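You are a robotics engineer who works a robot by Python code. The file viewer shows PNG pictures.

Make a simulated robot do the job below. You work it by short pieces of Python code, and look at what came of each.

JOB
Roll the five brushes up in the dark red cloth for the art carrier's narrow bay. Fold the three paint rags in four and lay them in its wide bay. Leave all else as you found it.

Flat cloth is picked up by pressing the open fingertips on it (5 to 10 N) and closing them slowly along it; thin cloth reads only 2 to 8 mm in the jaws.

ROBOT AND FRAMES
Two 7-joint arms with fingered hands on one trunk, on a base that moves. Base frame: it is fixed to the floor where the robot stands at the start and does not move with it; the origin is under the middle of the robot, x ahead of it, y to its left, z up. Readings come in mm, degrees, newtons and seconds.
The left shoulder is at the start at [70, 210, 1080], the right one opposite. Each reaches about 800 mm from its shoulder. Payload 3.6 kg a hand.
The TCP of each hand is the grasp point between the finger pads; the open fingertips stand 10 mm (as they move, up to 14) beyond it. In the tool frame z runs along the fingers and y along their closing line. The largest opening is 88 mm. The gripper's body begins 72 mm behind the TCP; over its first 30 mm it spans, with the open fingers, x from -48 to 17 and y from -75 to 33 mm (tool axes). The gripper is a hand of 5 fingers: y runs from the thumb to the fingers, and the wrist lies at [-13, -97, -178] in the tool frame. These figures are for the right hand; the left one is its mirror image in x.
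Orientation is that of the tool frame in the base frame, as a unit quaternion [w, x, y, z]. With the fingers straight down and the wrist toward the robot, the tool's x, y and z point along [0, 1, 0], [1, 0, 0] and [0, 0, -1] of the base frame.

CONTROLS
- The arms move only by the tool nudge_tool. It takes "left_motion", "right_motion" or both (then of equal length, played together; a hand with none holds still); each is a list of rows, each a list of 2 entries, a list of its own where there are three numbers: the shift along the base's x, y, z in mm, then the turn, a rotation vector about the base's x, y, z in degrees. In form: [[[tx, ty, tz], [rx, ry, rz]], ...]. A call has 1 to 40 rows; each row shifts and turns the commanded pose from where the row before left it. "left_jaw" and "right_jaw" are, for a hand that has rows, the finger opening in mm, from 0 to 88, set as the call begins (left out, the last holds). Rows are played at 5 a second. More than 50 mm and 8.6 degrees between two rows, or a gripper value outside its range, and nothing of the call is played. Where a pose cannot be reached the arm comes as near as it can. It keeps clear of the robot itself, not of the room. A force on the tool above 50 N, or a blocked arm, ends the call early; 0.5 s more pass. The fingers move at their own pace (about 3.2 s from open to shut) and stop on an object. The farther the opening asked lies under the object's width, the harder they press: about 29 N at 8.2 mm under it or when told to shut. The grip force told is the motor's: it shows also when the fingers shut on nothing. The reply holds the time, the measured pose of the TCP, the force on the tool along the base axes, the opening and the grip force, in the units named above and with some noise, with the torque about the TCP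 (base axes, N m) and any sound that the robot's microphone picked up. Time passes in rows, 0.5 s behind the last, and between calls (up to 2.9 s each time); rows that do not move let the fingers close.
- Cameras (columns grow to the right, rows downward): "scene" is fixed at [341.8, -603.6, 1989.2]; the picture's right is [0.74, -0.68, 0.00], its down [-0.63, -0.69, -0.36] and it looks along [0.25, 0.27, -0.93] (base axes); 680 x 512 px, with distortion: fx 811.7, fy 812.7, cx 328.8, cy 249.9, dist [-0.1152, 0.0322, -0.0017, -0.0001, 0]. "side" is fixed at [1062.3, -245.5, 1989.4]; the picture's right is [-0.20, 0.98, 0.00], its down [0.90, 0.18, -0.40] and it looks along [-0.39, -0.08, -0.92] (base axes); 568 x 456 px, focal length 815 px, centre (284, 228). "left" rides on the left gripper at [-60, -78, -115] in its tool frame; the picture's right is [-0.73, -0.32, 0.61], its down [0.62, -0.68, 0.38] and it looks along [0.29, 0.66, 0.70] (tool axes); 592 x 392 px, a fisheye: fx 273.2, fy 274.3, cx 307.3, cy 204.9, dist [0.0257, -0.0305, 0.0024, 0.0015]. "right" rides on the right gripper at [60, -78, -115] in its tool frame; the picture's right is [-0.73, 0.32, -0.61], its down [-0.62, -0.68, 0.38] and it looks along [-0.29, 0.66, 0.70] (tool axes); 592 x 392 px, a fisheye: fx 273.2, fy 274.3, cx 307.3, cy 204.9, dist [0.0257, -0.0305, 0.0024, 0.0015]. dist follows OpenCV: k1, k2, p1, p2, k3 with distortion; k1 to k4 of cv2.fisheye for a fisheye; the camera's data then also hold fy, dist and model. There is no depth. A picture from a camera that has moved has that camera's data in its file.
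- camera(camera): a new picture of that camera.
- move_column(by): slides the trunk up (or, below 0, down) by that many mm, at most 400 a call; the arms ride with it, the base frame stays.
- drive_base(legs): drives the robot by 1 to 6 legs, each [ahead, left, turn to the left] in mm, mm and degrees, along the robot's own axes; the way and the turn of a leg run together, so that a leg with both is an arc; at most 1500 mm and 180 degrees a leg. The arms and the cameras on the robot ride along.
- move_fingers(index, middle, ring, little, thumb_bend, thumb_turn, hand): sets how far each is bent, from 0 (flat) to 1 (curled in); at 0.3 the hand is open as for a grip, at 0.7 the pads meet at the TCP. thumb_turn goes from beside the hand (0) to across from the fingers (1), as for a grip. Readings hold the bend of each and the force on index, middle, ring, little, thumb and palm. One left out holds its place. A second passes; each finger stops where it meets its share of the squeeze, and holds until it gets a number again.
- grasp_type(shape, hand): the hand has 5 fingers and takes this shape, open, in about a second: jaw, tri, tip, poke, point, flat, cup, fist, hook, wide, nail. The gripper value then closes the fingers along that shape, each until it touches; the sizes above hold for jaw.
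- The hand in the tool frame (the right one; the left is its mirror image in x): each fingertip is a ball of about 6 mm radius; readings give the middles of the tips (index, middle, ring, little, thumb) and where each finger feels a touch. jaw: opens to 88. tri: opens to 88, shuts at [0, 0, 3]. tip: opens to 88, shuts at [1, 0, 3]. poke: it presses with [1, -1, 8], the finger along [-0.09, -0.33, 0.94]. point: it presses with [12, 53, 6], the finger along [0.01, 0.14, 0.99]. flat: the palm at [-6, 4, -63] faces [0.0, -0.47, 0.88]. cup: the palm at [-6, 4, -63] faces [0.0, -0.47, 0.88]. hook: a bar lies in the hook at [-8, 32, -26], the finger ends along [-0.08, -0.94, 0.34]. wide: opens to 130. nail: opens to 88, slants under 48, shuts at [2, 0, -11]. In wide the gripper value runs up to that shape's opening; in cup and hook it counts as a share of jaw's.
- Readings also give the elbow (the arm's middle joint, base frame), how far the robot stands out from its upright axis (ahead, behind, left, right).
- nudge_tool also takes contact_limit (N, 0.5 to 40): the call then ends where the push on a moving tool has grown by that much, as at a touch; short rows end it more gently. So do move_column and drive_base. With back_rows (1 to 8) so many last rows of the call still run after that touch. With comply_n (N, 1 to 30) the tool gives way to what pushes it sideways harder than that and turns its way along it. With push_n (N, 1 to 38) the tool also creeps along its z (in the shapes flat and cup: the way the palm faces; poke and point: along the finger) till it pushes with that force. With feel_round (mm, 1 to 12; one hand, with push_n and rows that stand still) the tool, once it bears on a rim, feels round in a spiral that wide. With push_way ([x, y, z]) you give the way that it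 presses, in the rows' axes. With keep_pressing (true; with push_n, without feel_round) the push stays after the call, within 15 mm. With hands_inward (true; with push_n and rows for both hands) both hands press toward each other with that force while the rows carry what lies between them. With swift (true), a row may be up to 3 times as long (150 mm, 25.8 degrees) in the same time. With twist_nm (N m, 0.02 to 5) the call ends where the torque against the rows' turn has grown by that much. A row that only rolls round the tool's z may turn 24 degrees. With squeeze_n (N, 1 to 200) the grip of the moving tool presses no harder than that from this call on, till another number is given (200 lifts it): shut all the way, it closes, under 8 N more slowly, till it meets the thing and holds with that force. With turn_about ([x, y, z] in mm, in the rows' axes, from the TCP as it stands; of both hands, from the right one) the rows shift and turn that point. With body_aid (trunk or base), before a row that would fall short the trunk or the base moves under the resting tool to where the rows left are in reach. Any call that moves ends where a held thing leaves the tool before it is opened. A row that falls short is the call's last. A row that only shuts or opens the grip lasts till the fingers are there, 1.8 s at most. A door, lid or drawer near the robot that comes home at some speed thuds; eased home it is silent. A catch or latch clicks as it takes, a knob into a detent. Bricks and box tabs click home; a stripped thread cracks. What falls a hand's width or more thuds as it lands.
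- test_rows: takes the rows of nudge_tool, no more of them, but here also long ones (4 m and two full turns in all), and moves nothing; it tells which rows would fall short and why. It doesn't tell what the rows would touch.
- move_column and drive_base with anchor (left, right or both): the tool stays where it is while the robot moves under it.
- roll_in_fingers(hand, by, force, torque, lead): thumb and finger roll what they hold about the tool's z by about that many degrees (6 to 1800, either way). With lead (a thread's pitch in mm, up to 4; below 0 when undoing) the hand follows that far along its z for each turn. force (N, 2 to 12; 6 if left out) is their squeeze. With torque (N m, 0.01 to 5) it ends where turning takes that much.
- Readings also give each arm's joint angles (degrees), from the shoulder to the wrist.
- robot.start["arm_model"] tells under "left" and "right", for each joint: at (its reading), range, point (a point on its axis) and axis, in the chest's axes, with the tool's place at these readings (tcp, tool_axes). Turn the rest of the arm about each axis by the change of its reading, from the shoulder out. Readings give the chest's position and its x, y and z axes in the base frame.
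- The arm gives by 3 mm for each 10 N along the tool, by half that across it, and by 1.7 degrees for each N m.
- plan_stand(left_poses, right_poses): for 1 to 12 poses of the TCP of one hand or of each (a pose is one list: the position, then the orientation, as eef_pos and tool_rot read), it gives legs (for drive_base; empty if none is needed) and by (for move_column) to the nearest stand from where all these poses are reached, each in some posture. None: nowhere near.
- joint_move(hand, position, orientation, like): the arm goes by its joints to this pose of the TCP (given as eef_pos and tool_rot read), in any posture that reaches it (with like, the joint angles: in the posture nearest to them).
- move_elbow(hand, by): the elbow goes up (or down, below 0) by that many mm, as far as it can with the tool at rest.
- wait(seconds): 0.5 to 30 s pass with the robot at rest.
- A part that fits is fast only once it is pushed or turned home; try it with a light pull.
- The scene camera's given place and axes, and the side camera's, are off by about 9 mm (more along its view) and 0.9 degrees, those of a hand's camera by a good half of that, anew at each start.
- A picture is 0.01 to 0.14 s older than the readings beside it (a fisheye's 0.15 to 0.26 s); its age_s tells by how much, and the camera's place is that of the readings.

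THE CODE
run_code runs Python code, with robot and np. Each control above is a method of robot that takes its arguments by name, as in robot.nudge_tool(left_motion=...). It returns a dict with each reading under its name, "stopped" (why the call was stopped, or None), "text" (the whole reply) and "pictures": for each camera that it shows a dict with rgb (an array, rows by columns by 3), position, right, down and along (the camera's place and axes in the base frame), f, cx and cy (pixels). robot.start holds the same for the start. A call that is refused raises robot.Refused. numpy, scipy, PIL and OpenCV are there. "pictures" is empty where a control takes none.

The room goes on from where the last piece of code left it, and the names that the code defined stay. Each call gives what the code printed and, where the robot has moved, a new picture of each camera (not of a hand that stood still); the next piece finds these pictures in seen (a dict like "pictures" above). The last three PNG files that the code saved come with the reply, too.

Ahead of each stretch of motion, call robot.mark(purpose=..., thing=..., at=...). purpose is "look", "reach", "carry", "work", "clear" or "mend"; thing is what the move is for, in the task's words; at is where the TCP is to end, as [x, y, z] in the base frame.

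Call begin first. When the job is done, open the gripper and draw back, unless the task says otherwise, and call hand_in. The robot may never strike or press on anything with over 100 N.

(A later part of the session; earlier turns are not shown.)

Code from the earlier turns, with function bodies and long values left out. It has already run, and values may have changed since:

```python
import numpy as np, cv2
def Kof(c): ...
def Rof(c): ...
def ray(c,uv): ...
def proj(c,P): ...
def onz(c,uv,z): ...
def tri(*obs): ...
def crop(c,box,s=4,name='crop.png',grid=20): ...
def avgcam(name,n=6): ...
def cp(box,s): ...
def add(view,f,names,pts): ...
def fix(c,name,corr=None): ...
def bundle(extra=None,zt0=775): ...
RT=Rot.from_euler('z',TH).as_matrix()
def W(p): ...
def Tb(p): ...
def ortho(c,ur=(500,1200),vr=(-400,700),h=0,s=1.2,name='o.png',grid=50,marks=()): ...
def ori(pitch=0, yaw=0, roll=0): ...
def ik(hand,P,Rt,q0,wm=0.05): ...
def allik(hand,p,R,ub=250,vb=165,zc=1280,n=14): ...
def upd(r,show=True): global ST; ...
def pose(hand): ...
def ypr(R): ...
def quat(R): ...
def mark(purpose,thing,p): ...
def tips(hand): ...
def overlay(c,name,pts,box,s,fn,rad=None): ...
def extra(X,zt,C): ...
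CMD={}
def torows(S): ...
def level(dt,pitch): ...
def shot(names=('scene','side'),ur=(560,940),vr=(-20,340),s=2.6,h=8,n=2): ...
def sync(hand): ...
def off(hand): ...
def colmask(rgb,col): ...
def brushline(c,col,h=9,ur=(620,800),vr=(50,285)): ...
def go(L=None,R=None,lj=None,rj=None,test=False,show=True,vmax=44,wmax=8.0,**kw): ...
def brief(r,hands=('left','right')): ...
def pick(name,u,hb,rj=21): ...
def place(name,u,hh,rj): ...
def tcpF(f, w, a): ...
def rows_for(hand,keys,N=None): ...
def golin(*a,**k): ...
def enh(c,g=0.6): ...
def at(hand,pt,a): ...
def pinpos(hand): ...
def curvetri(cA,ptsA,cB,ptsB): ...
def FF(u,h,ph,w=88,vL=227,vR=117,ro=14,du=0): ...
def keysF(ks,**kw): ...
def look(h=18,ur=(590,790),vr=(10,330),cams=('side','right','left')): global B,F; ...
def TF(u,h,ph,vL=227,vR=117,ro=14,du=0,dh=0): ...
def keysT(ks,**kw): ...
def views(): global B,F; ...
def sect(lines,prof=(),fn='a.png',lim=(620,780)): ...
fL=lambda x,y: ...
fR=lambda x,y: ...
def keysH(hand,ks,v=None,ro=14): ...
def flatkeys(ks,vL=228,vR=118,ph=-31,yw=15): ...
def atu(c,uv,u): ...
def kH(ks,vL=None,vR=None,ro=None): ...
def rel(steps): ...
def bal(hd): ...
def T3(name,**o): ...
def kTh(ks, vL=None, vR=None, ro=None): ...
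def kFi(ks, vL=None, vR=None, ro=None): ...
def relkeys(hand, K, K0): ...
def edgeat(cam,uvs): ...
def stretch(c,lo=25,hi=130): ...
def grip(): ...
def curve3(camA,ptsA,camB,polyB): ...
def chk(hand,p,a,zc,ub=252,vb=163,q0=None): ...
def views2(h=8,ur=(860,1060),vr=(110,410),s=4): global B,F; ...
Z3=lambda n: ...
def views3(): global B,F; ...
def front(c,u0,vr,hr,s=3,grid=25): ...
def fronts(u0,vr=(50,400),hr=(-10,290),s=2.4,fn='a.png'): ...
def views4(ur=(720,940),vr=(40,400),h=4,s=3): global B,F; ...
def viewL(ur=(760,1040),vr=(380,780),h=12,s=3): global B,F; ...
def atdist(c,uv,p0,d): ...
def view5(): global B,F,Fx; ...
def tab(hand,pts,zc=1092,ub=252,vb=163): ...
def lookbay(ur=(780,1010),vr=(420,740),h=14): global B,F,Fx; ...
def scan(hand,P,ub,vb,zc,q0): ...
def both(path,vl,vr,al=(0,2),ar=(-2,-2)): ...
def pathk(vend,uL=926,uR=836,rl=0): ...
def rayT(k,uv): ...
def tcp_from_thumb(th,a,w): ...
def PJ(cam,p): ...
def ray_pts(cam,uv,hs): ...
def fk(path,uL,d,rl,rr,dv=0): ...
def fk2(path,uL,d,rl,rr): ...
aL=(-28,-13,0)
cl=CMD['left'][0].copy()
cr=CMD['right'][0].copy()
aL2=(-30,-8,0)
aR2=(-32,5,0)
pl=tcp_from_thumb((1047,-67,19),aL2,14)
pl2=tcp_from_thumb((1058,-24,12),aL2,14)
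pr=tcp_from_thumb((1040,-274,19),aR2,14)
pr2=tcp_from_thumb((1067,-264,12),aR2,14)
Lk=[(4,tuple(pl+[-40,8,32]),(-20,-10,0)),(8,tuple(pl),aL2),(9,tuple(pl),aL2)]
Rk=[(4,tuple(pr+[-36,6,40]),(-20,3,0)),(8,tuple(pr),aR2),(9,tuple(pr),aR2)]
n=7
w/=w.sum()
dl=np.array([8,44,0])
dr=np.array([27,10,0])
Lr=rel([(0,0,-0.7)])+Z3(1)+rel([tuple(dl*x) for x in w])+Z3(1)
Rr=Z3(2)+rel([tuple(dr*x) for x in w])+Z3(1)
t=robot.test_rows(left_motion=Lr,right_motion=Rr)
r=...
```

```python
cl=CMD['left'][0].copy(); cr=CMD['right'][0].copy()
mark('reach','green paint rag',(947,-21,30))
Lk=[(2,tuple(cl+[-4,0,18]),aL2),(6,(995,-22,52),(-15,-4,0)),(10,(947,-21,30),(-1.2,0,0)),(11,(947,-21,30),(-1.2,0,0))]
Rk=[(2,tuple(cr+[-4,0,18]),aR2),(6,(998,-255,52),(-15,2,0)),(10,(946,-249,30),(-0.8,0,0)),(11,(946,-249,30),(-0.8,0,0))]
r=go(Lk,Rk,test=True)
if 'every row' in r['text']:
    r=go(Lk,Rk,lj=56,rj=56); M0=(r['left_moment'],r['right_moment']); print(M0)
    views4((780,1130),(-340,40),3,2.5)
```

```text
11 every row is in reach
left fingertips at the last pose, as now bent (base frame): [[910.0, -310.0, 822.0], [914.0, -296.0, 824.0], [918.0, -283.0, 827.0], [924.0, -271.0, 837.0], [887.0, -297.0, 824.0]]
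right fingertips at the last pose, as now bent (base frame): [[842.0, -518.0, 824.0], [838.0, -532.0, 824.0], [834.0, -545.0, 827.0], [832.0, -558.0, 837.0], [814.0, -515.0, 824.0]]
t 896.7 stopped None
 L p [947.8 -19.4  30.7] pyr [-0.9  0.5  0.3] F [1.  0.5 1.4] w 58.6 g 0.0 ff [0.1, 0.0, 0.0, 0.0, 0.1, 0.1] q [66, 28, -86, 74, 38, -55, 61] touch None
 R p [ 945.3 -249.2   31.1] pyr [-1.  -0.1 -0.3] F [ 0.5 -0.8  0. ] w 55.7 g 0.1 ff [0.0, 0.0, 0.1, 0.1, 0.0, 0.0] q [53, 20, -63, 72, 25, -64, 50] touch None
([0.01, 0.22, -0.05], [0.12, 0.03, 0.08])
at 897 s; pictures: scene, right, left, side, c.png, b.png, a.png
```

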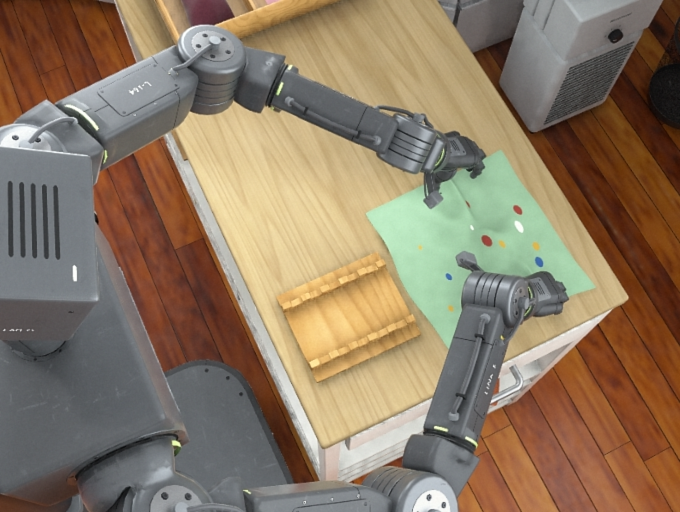

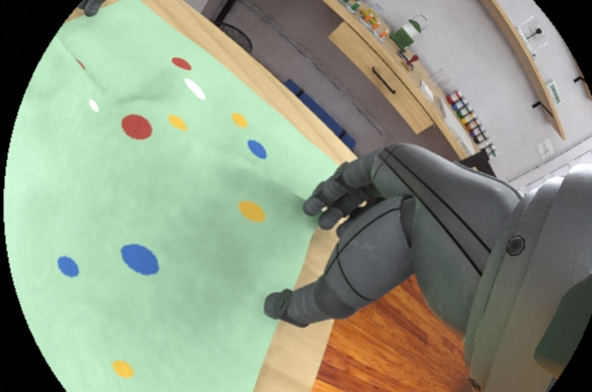

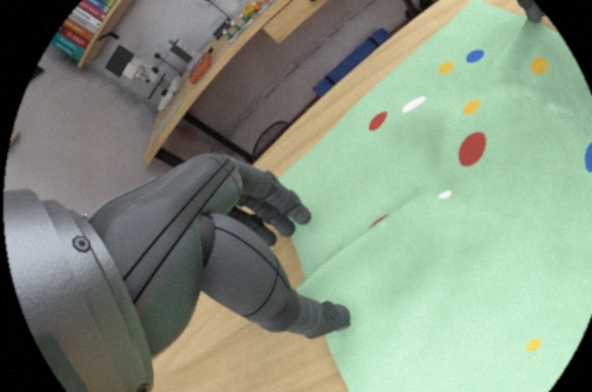

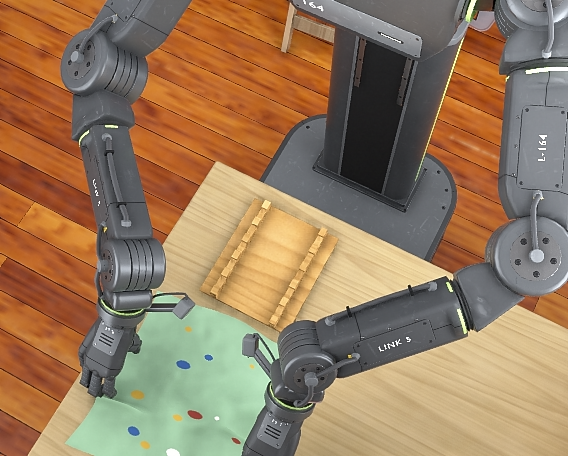

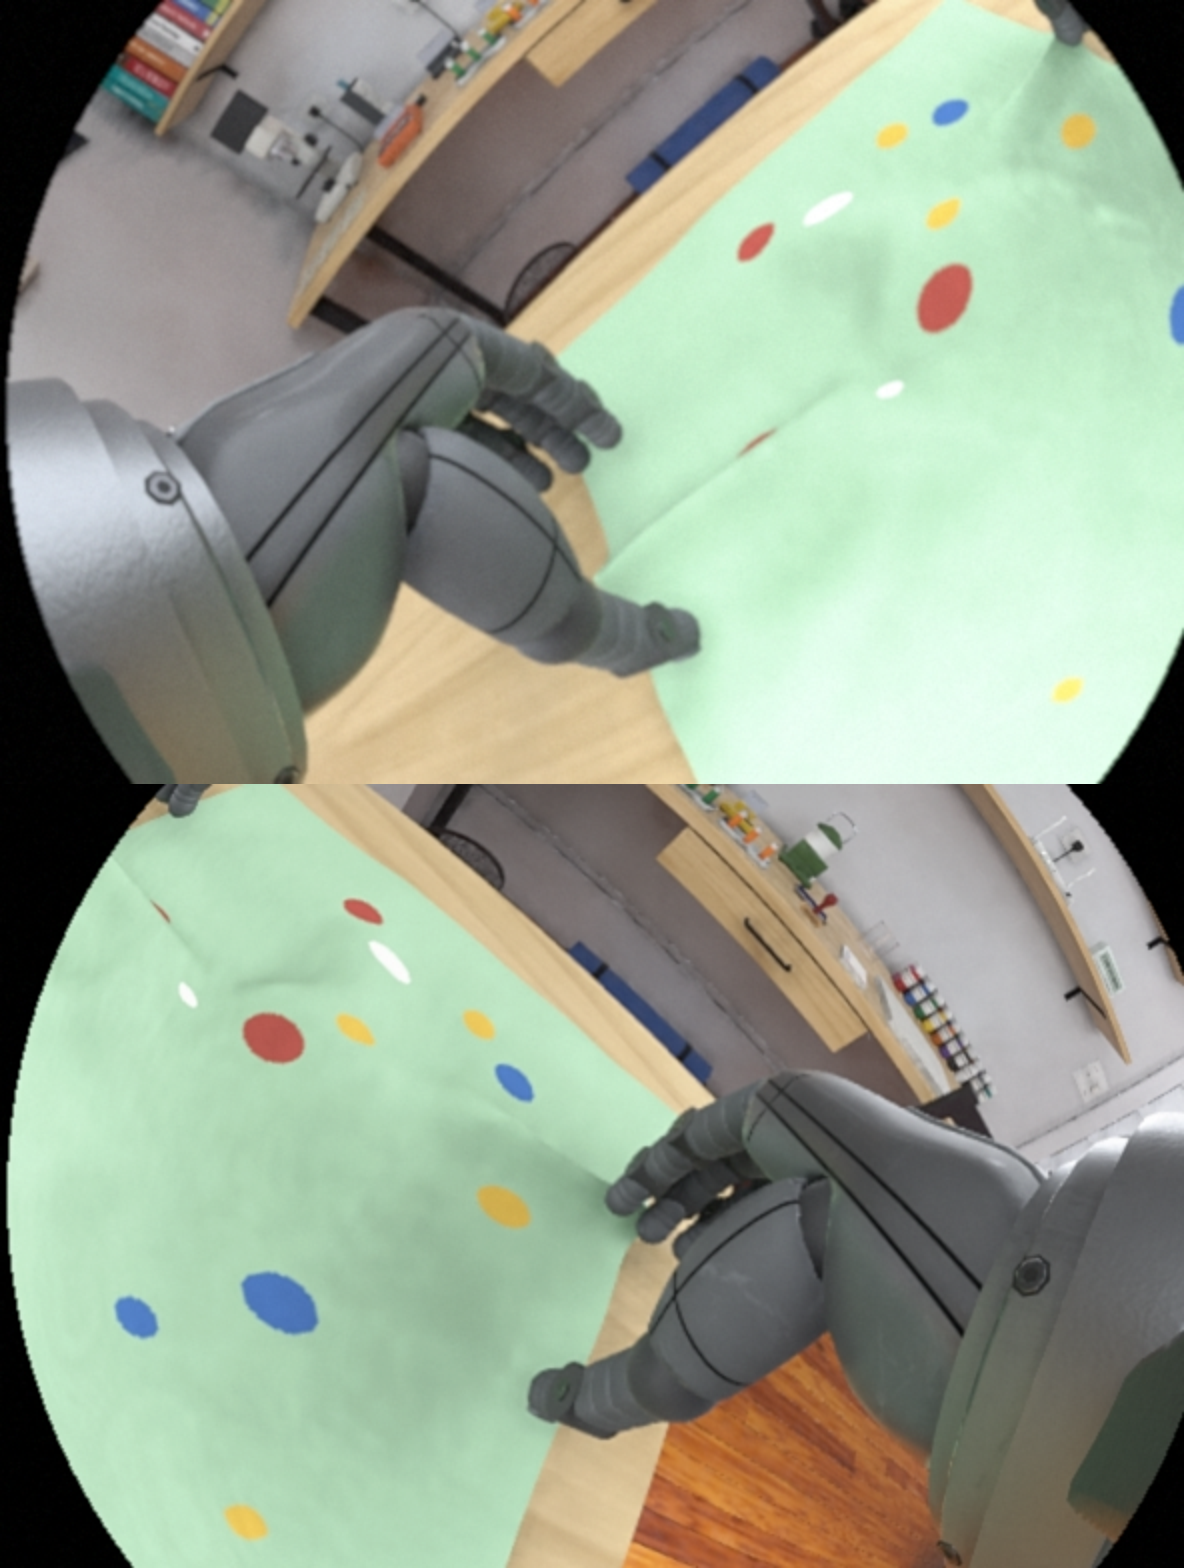

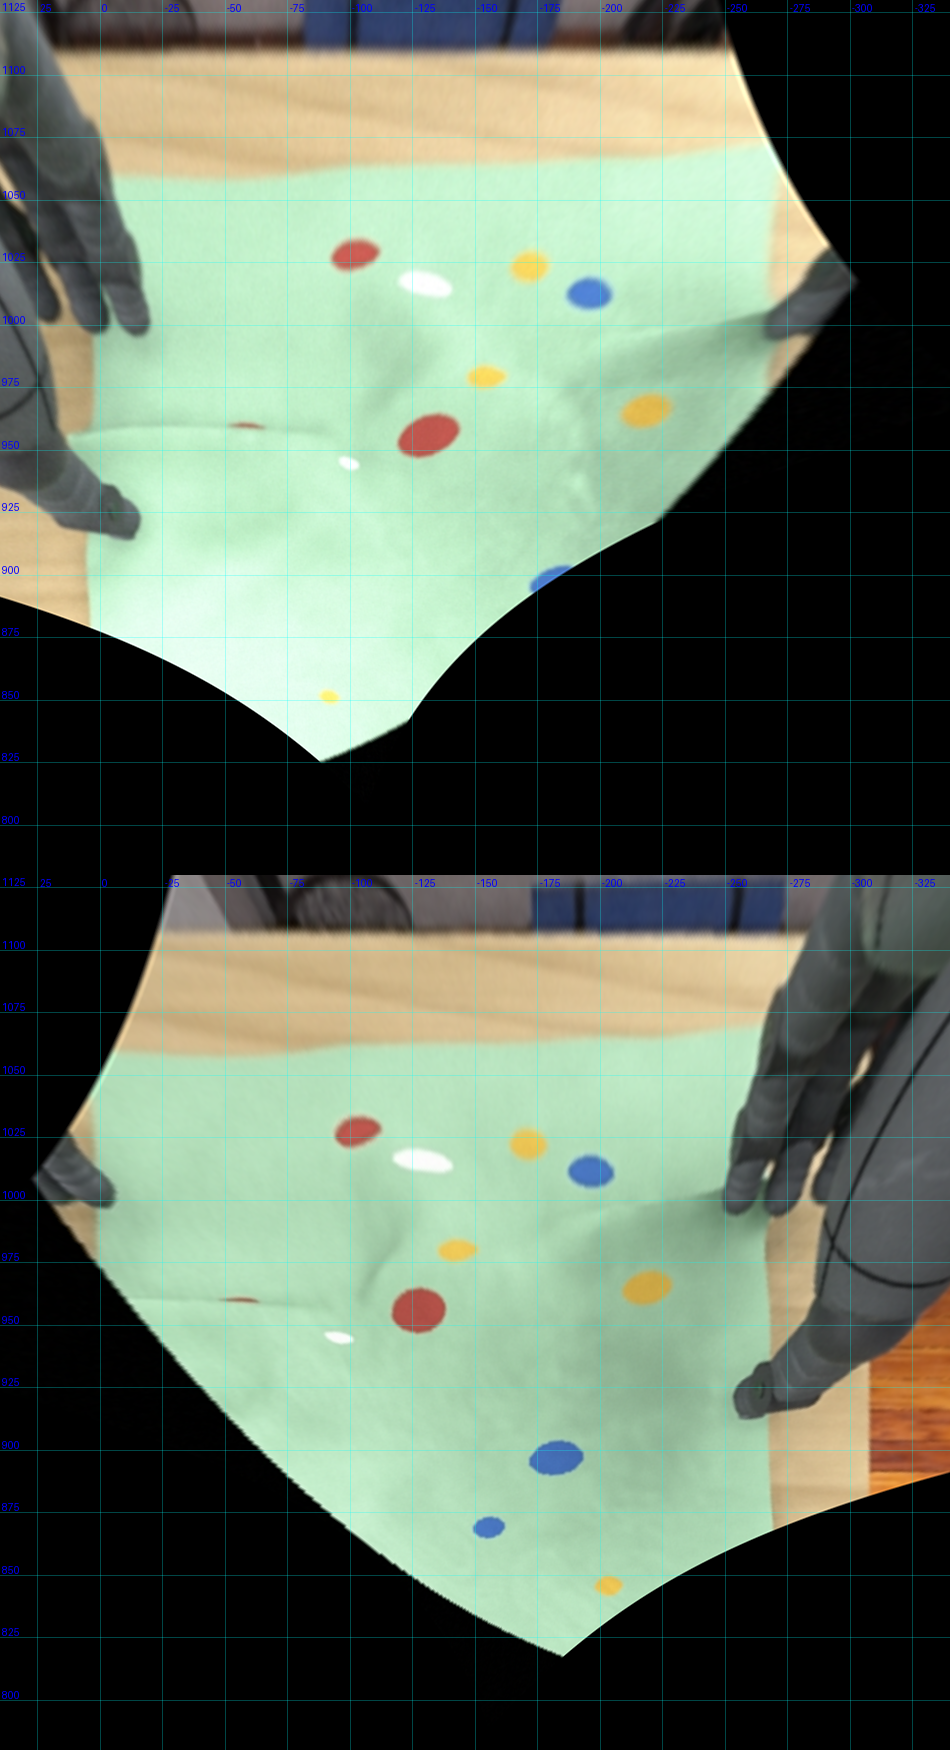

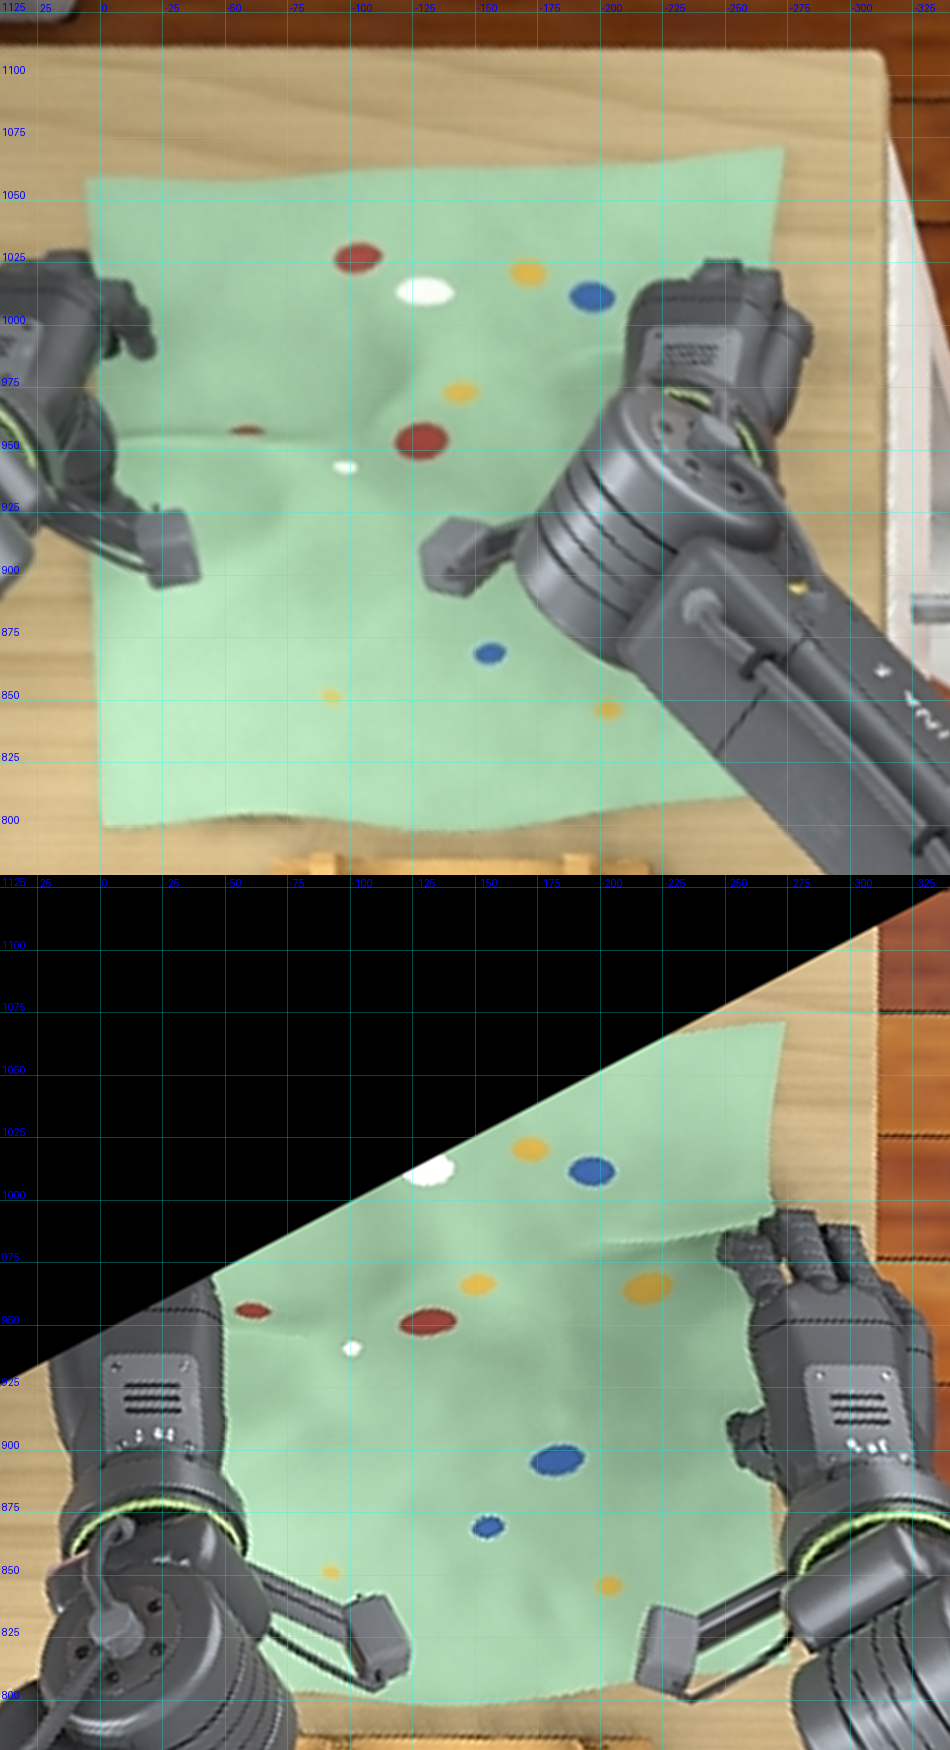

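```python
mark('reach','green paint rag',(927,-18,15))
Lk=[(2,(932,-18,33),(-1.2,0,0)),(3,(927,-18,27),(-1.2,0,0)),(5,(927,-18,17.5),(-1.2,0,0))]
Rk=[(2,(945,-246,28),(-0.8,0,0)),(3,(945,-245,24),(-0.8,0,0)),(5,(945,-245,17.5),(-0.8,0,0))]
go(Lk,Rk,lj=56,rj=52,show=False)
rows=rel([(0,0,-1.5),(0,0,-1.5)])+Z3(4)
r=robot.nudge_tool(left_motion=rows,right_motion=rows,left_jaw=56,right_jaw=52,push_n=7); upd(r); sync('left'); sync('right')
for hd,m0 in zip(('left','right'),M0):
    dm=RT.T@(np.array(r[hd+'_moment'])-np.array(m0)); print(hd,r.get(hd+'_mean force'),'dM(table)',dm.round(2),'lever u',(-dm[1]/r[hd+'_contact_force'][2]*1000).round(0))
views4((780,1130),(-340,40),3,2.5)
```

```text
t 900.1 stopped None
 L p [927.3 -17.7  15.6] pyr [-0.9  0.5  0.2] F [-0.5  0.4  6.7] w 36.2 g 0.7 ff [0.0, 0.0, 0.0, 0.0, 0.1, 0.0] q [64, 30, -86, 77, 35, -55, 63] touch None
 R p [ 944.3 -244.7   15.1] pyr [-0.8 -0.1 -0.2] F [1.6 0.3 8.5] w 54.7 g 2.7 ff [0.0, 0.0, 0.0, 0.0, 0.0, 0.0] q [52, 18, -63, 69, 24, -62, 50] touch None
left [-0.46, 0.5, 6.41] dM(table) [0.  0.1 0. ] lever u -14.0
right [1.36, -0.8, 8.21] dM(table) [-0.1  0.2 -0.1] lever u -28.0
at 900 s; pictures: scene, right, left, side, c.png, b.png, a.png
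```

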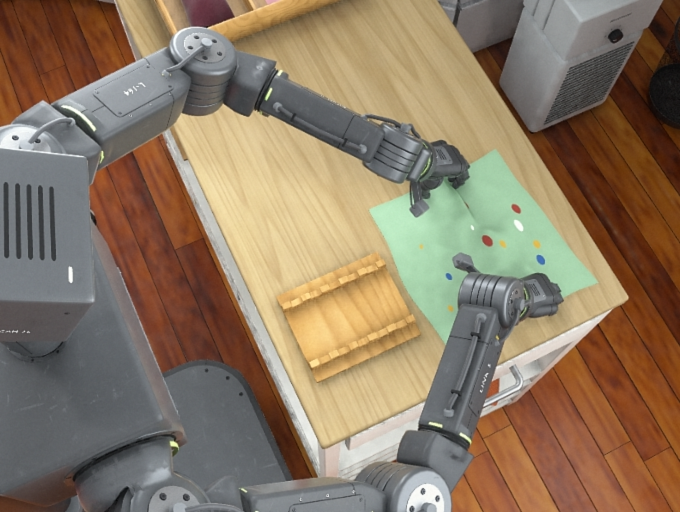

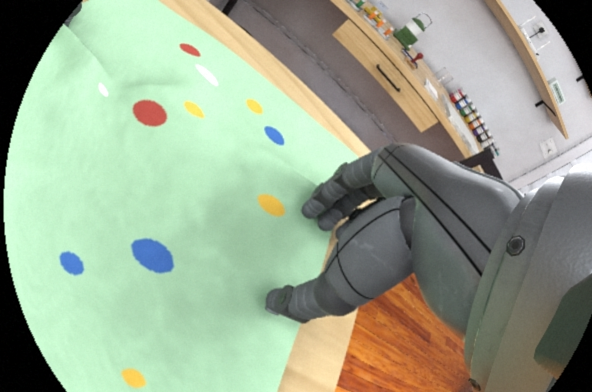

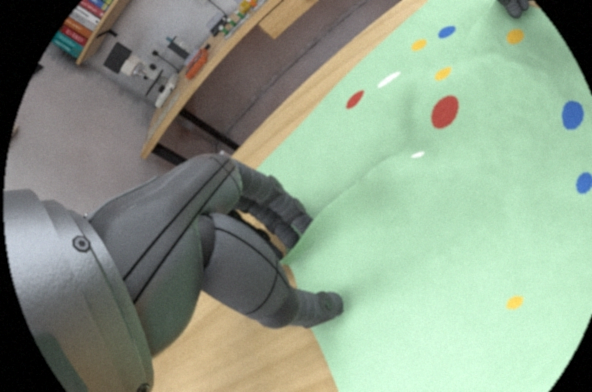

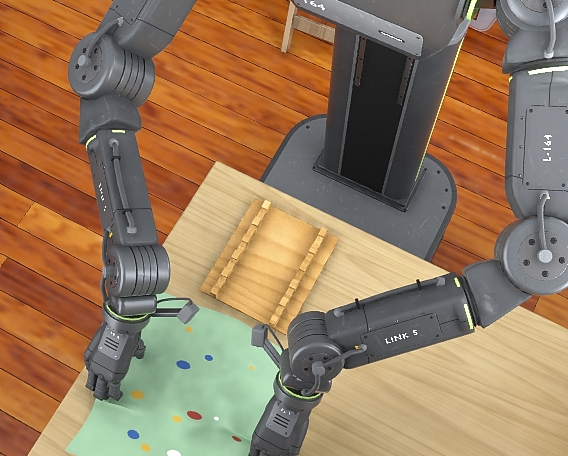

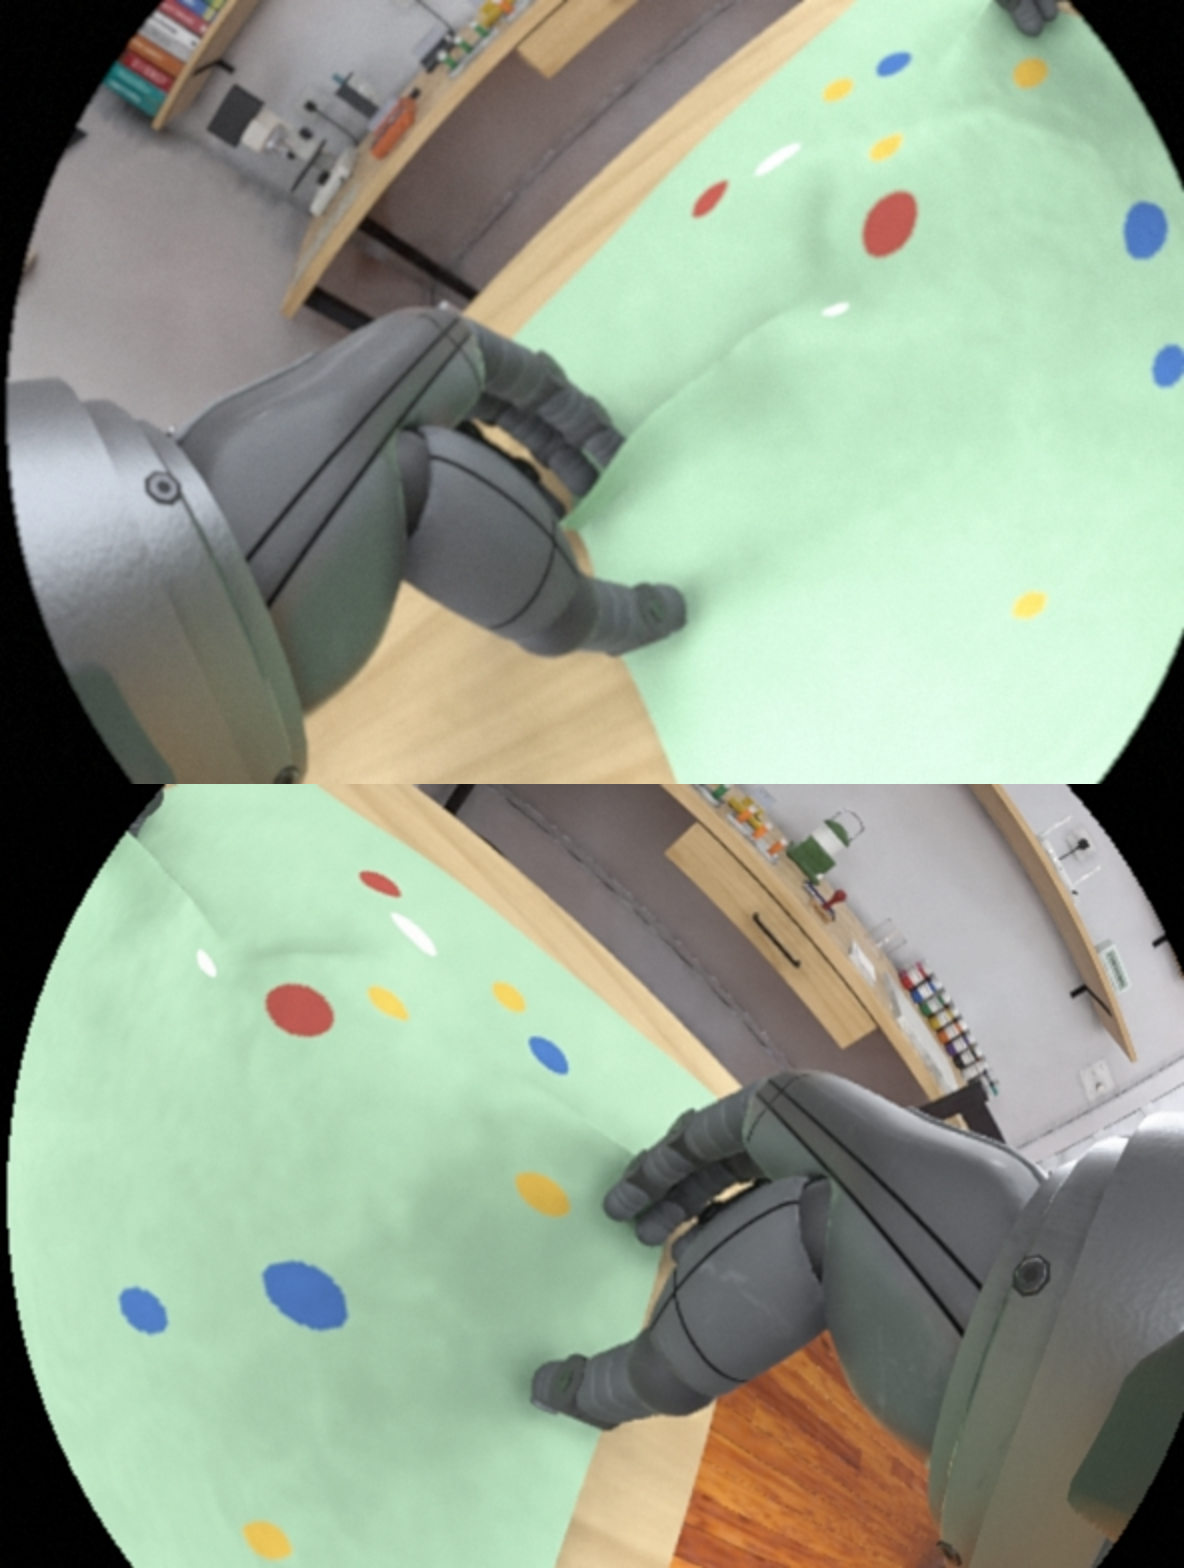

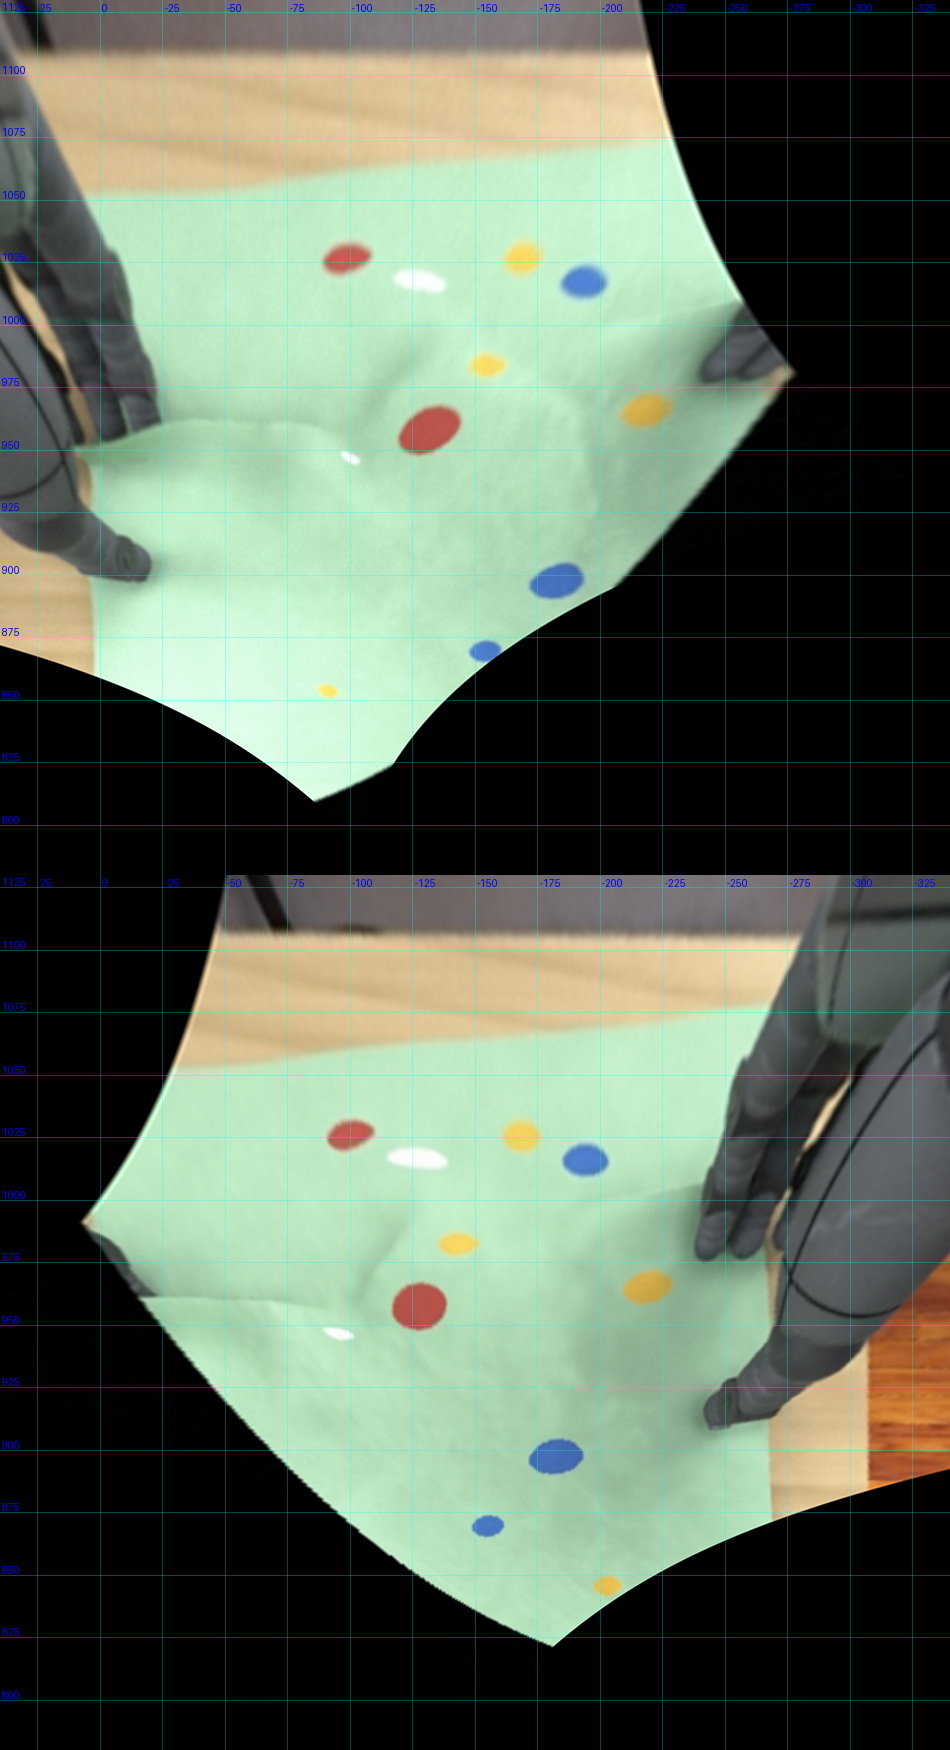

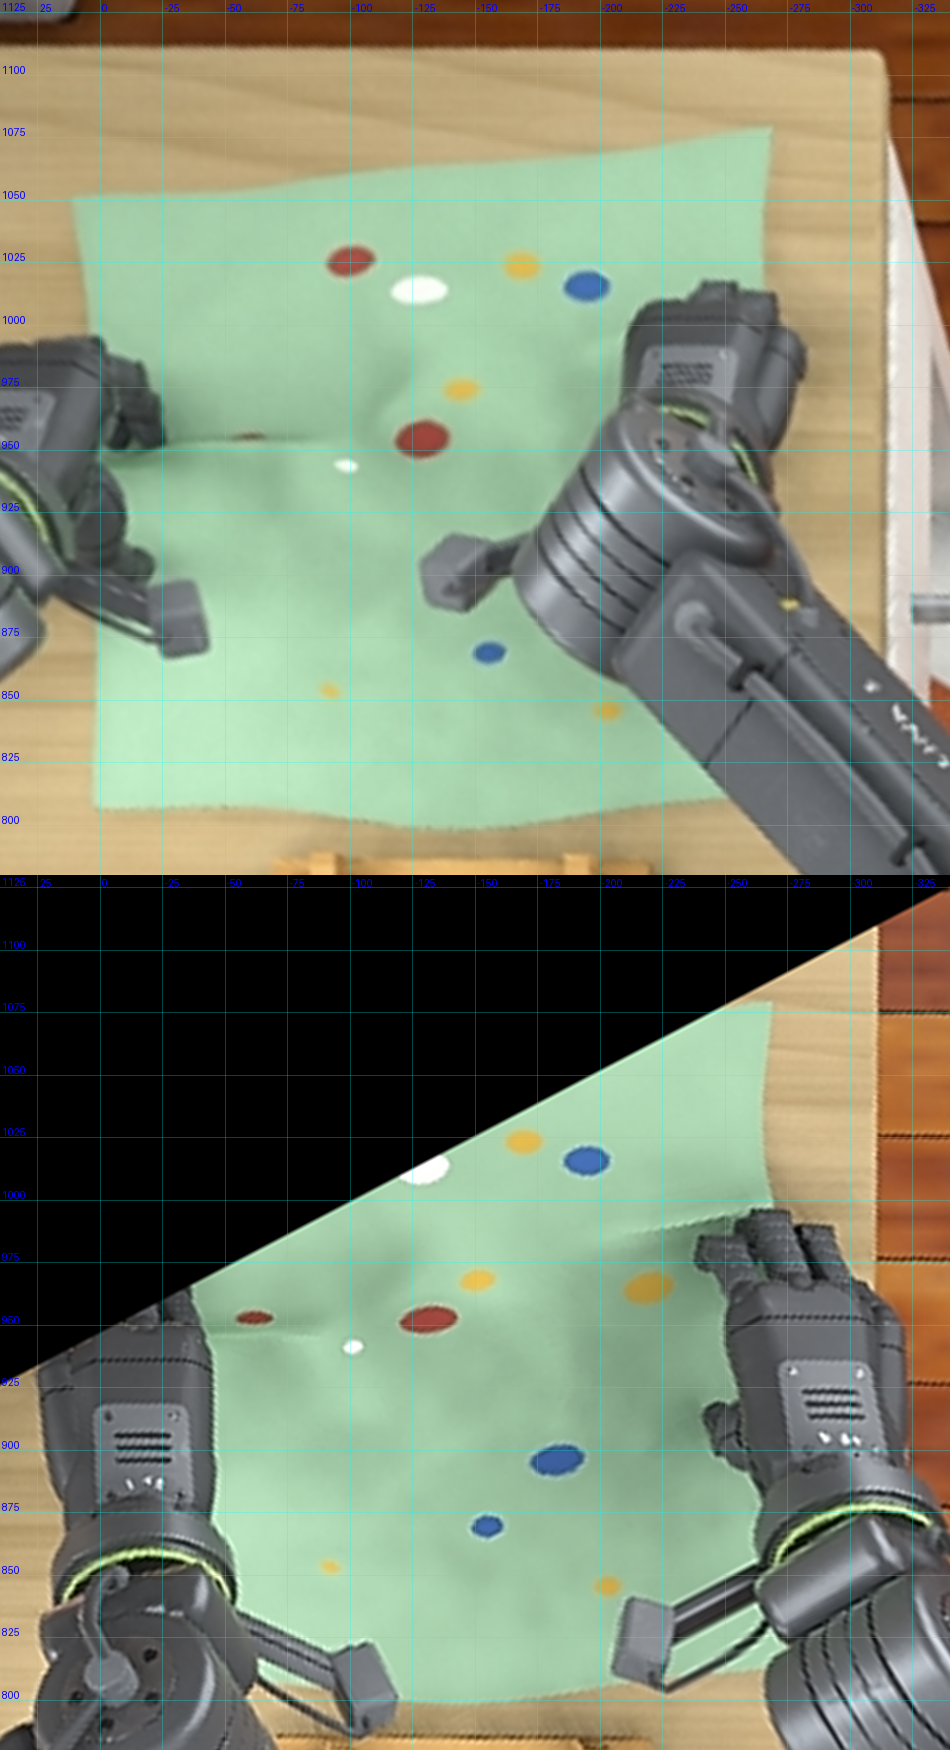

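```python
cl=CMD['left'][0].copy(); cr=CMD['right'][0].copy()
r=go([(1,tuple(cl),(-0.5,0,0)),(2,tuple(cl),(-0.5,0,0))],[(1,tuple(cr),(0.0,0,0)),(2,tuple(cr),(0.0,0,0))],lj=36,rj=52,push_n=7)
for hd,m0 in zip(('left','right'),M0):
    dm=RT.T@(np.array(r[hd+'_moment'])-np.array(m0)); print(hd,'lever u',(-dm[1]/r[hd+'_contact_force'][2]*1000).round(0))
r=robot.nudge_tool(left_motion=Z3(8),right_motion=Z3(8),left_jaw=17,right_jaw=17,push_n=7); upd(r); sync('left'); sync('right')
views4((780,1130),(-340,40),3,2.5)
```

```text
t 901.1 stopped None
 L p [927.7 -17.6  14.9] pyr [-0.5 -0.3 -0.3] F [-0.7 -0.   5.4] w 36.2 g 0.0 ff [0.0, 0.0, 0.1, 0.0, 0.0, 0.2] q [64, 30, -85, 77, 36, -54, 62] touch None
 R p [ 945.  -245.2   14.3] pyr [-0.4 -0.1 -0. ] F [ 1.8 -0.4  6.6] w 34.8 g 1.3 ff [0.0, 0.0, 0.0, 0.0, 0.1, 0.0] q [52, 18, -63, 69, 25, -62, 50] touch None
left lever u 28.0
right lever u -8.0
t 904.7 stopped None
 L p [928.2 -17.3  14.7] pyr [-0.6 -0.3 -0.3] F [ 1.1 -0.3  6. ] w 6.7 g 0.8 ff [0.0, 0.0, 0.1, 0.0, 0.0, 0.1] q [64, 30, -85, 77, 36, -54, 62] touch None
 R p [ 944.7 -244.9   14.3] pyr [-0.4 -0.1  0.1] F [ 2.4 -0.6  7.2] w 3.8 g 0.6 ff [0.1, 0.1, 0.0, 0.1, 0.0, 0.0] q [52, 18, -63, 69, 24, -62, 50] touch None
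at 905 s; pictures: scene, right, left, side, c.png, b.png, a.png
```

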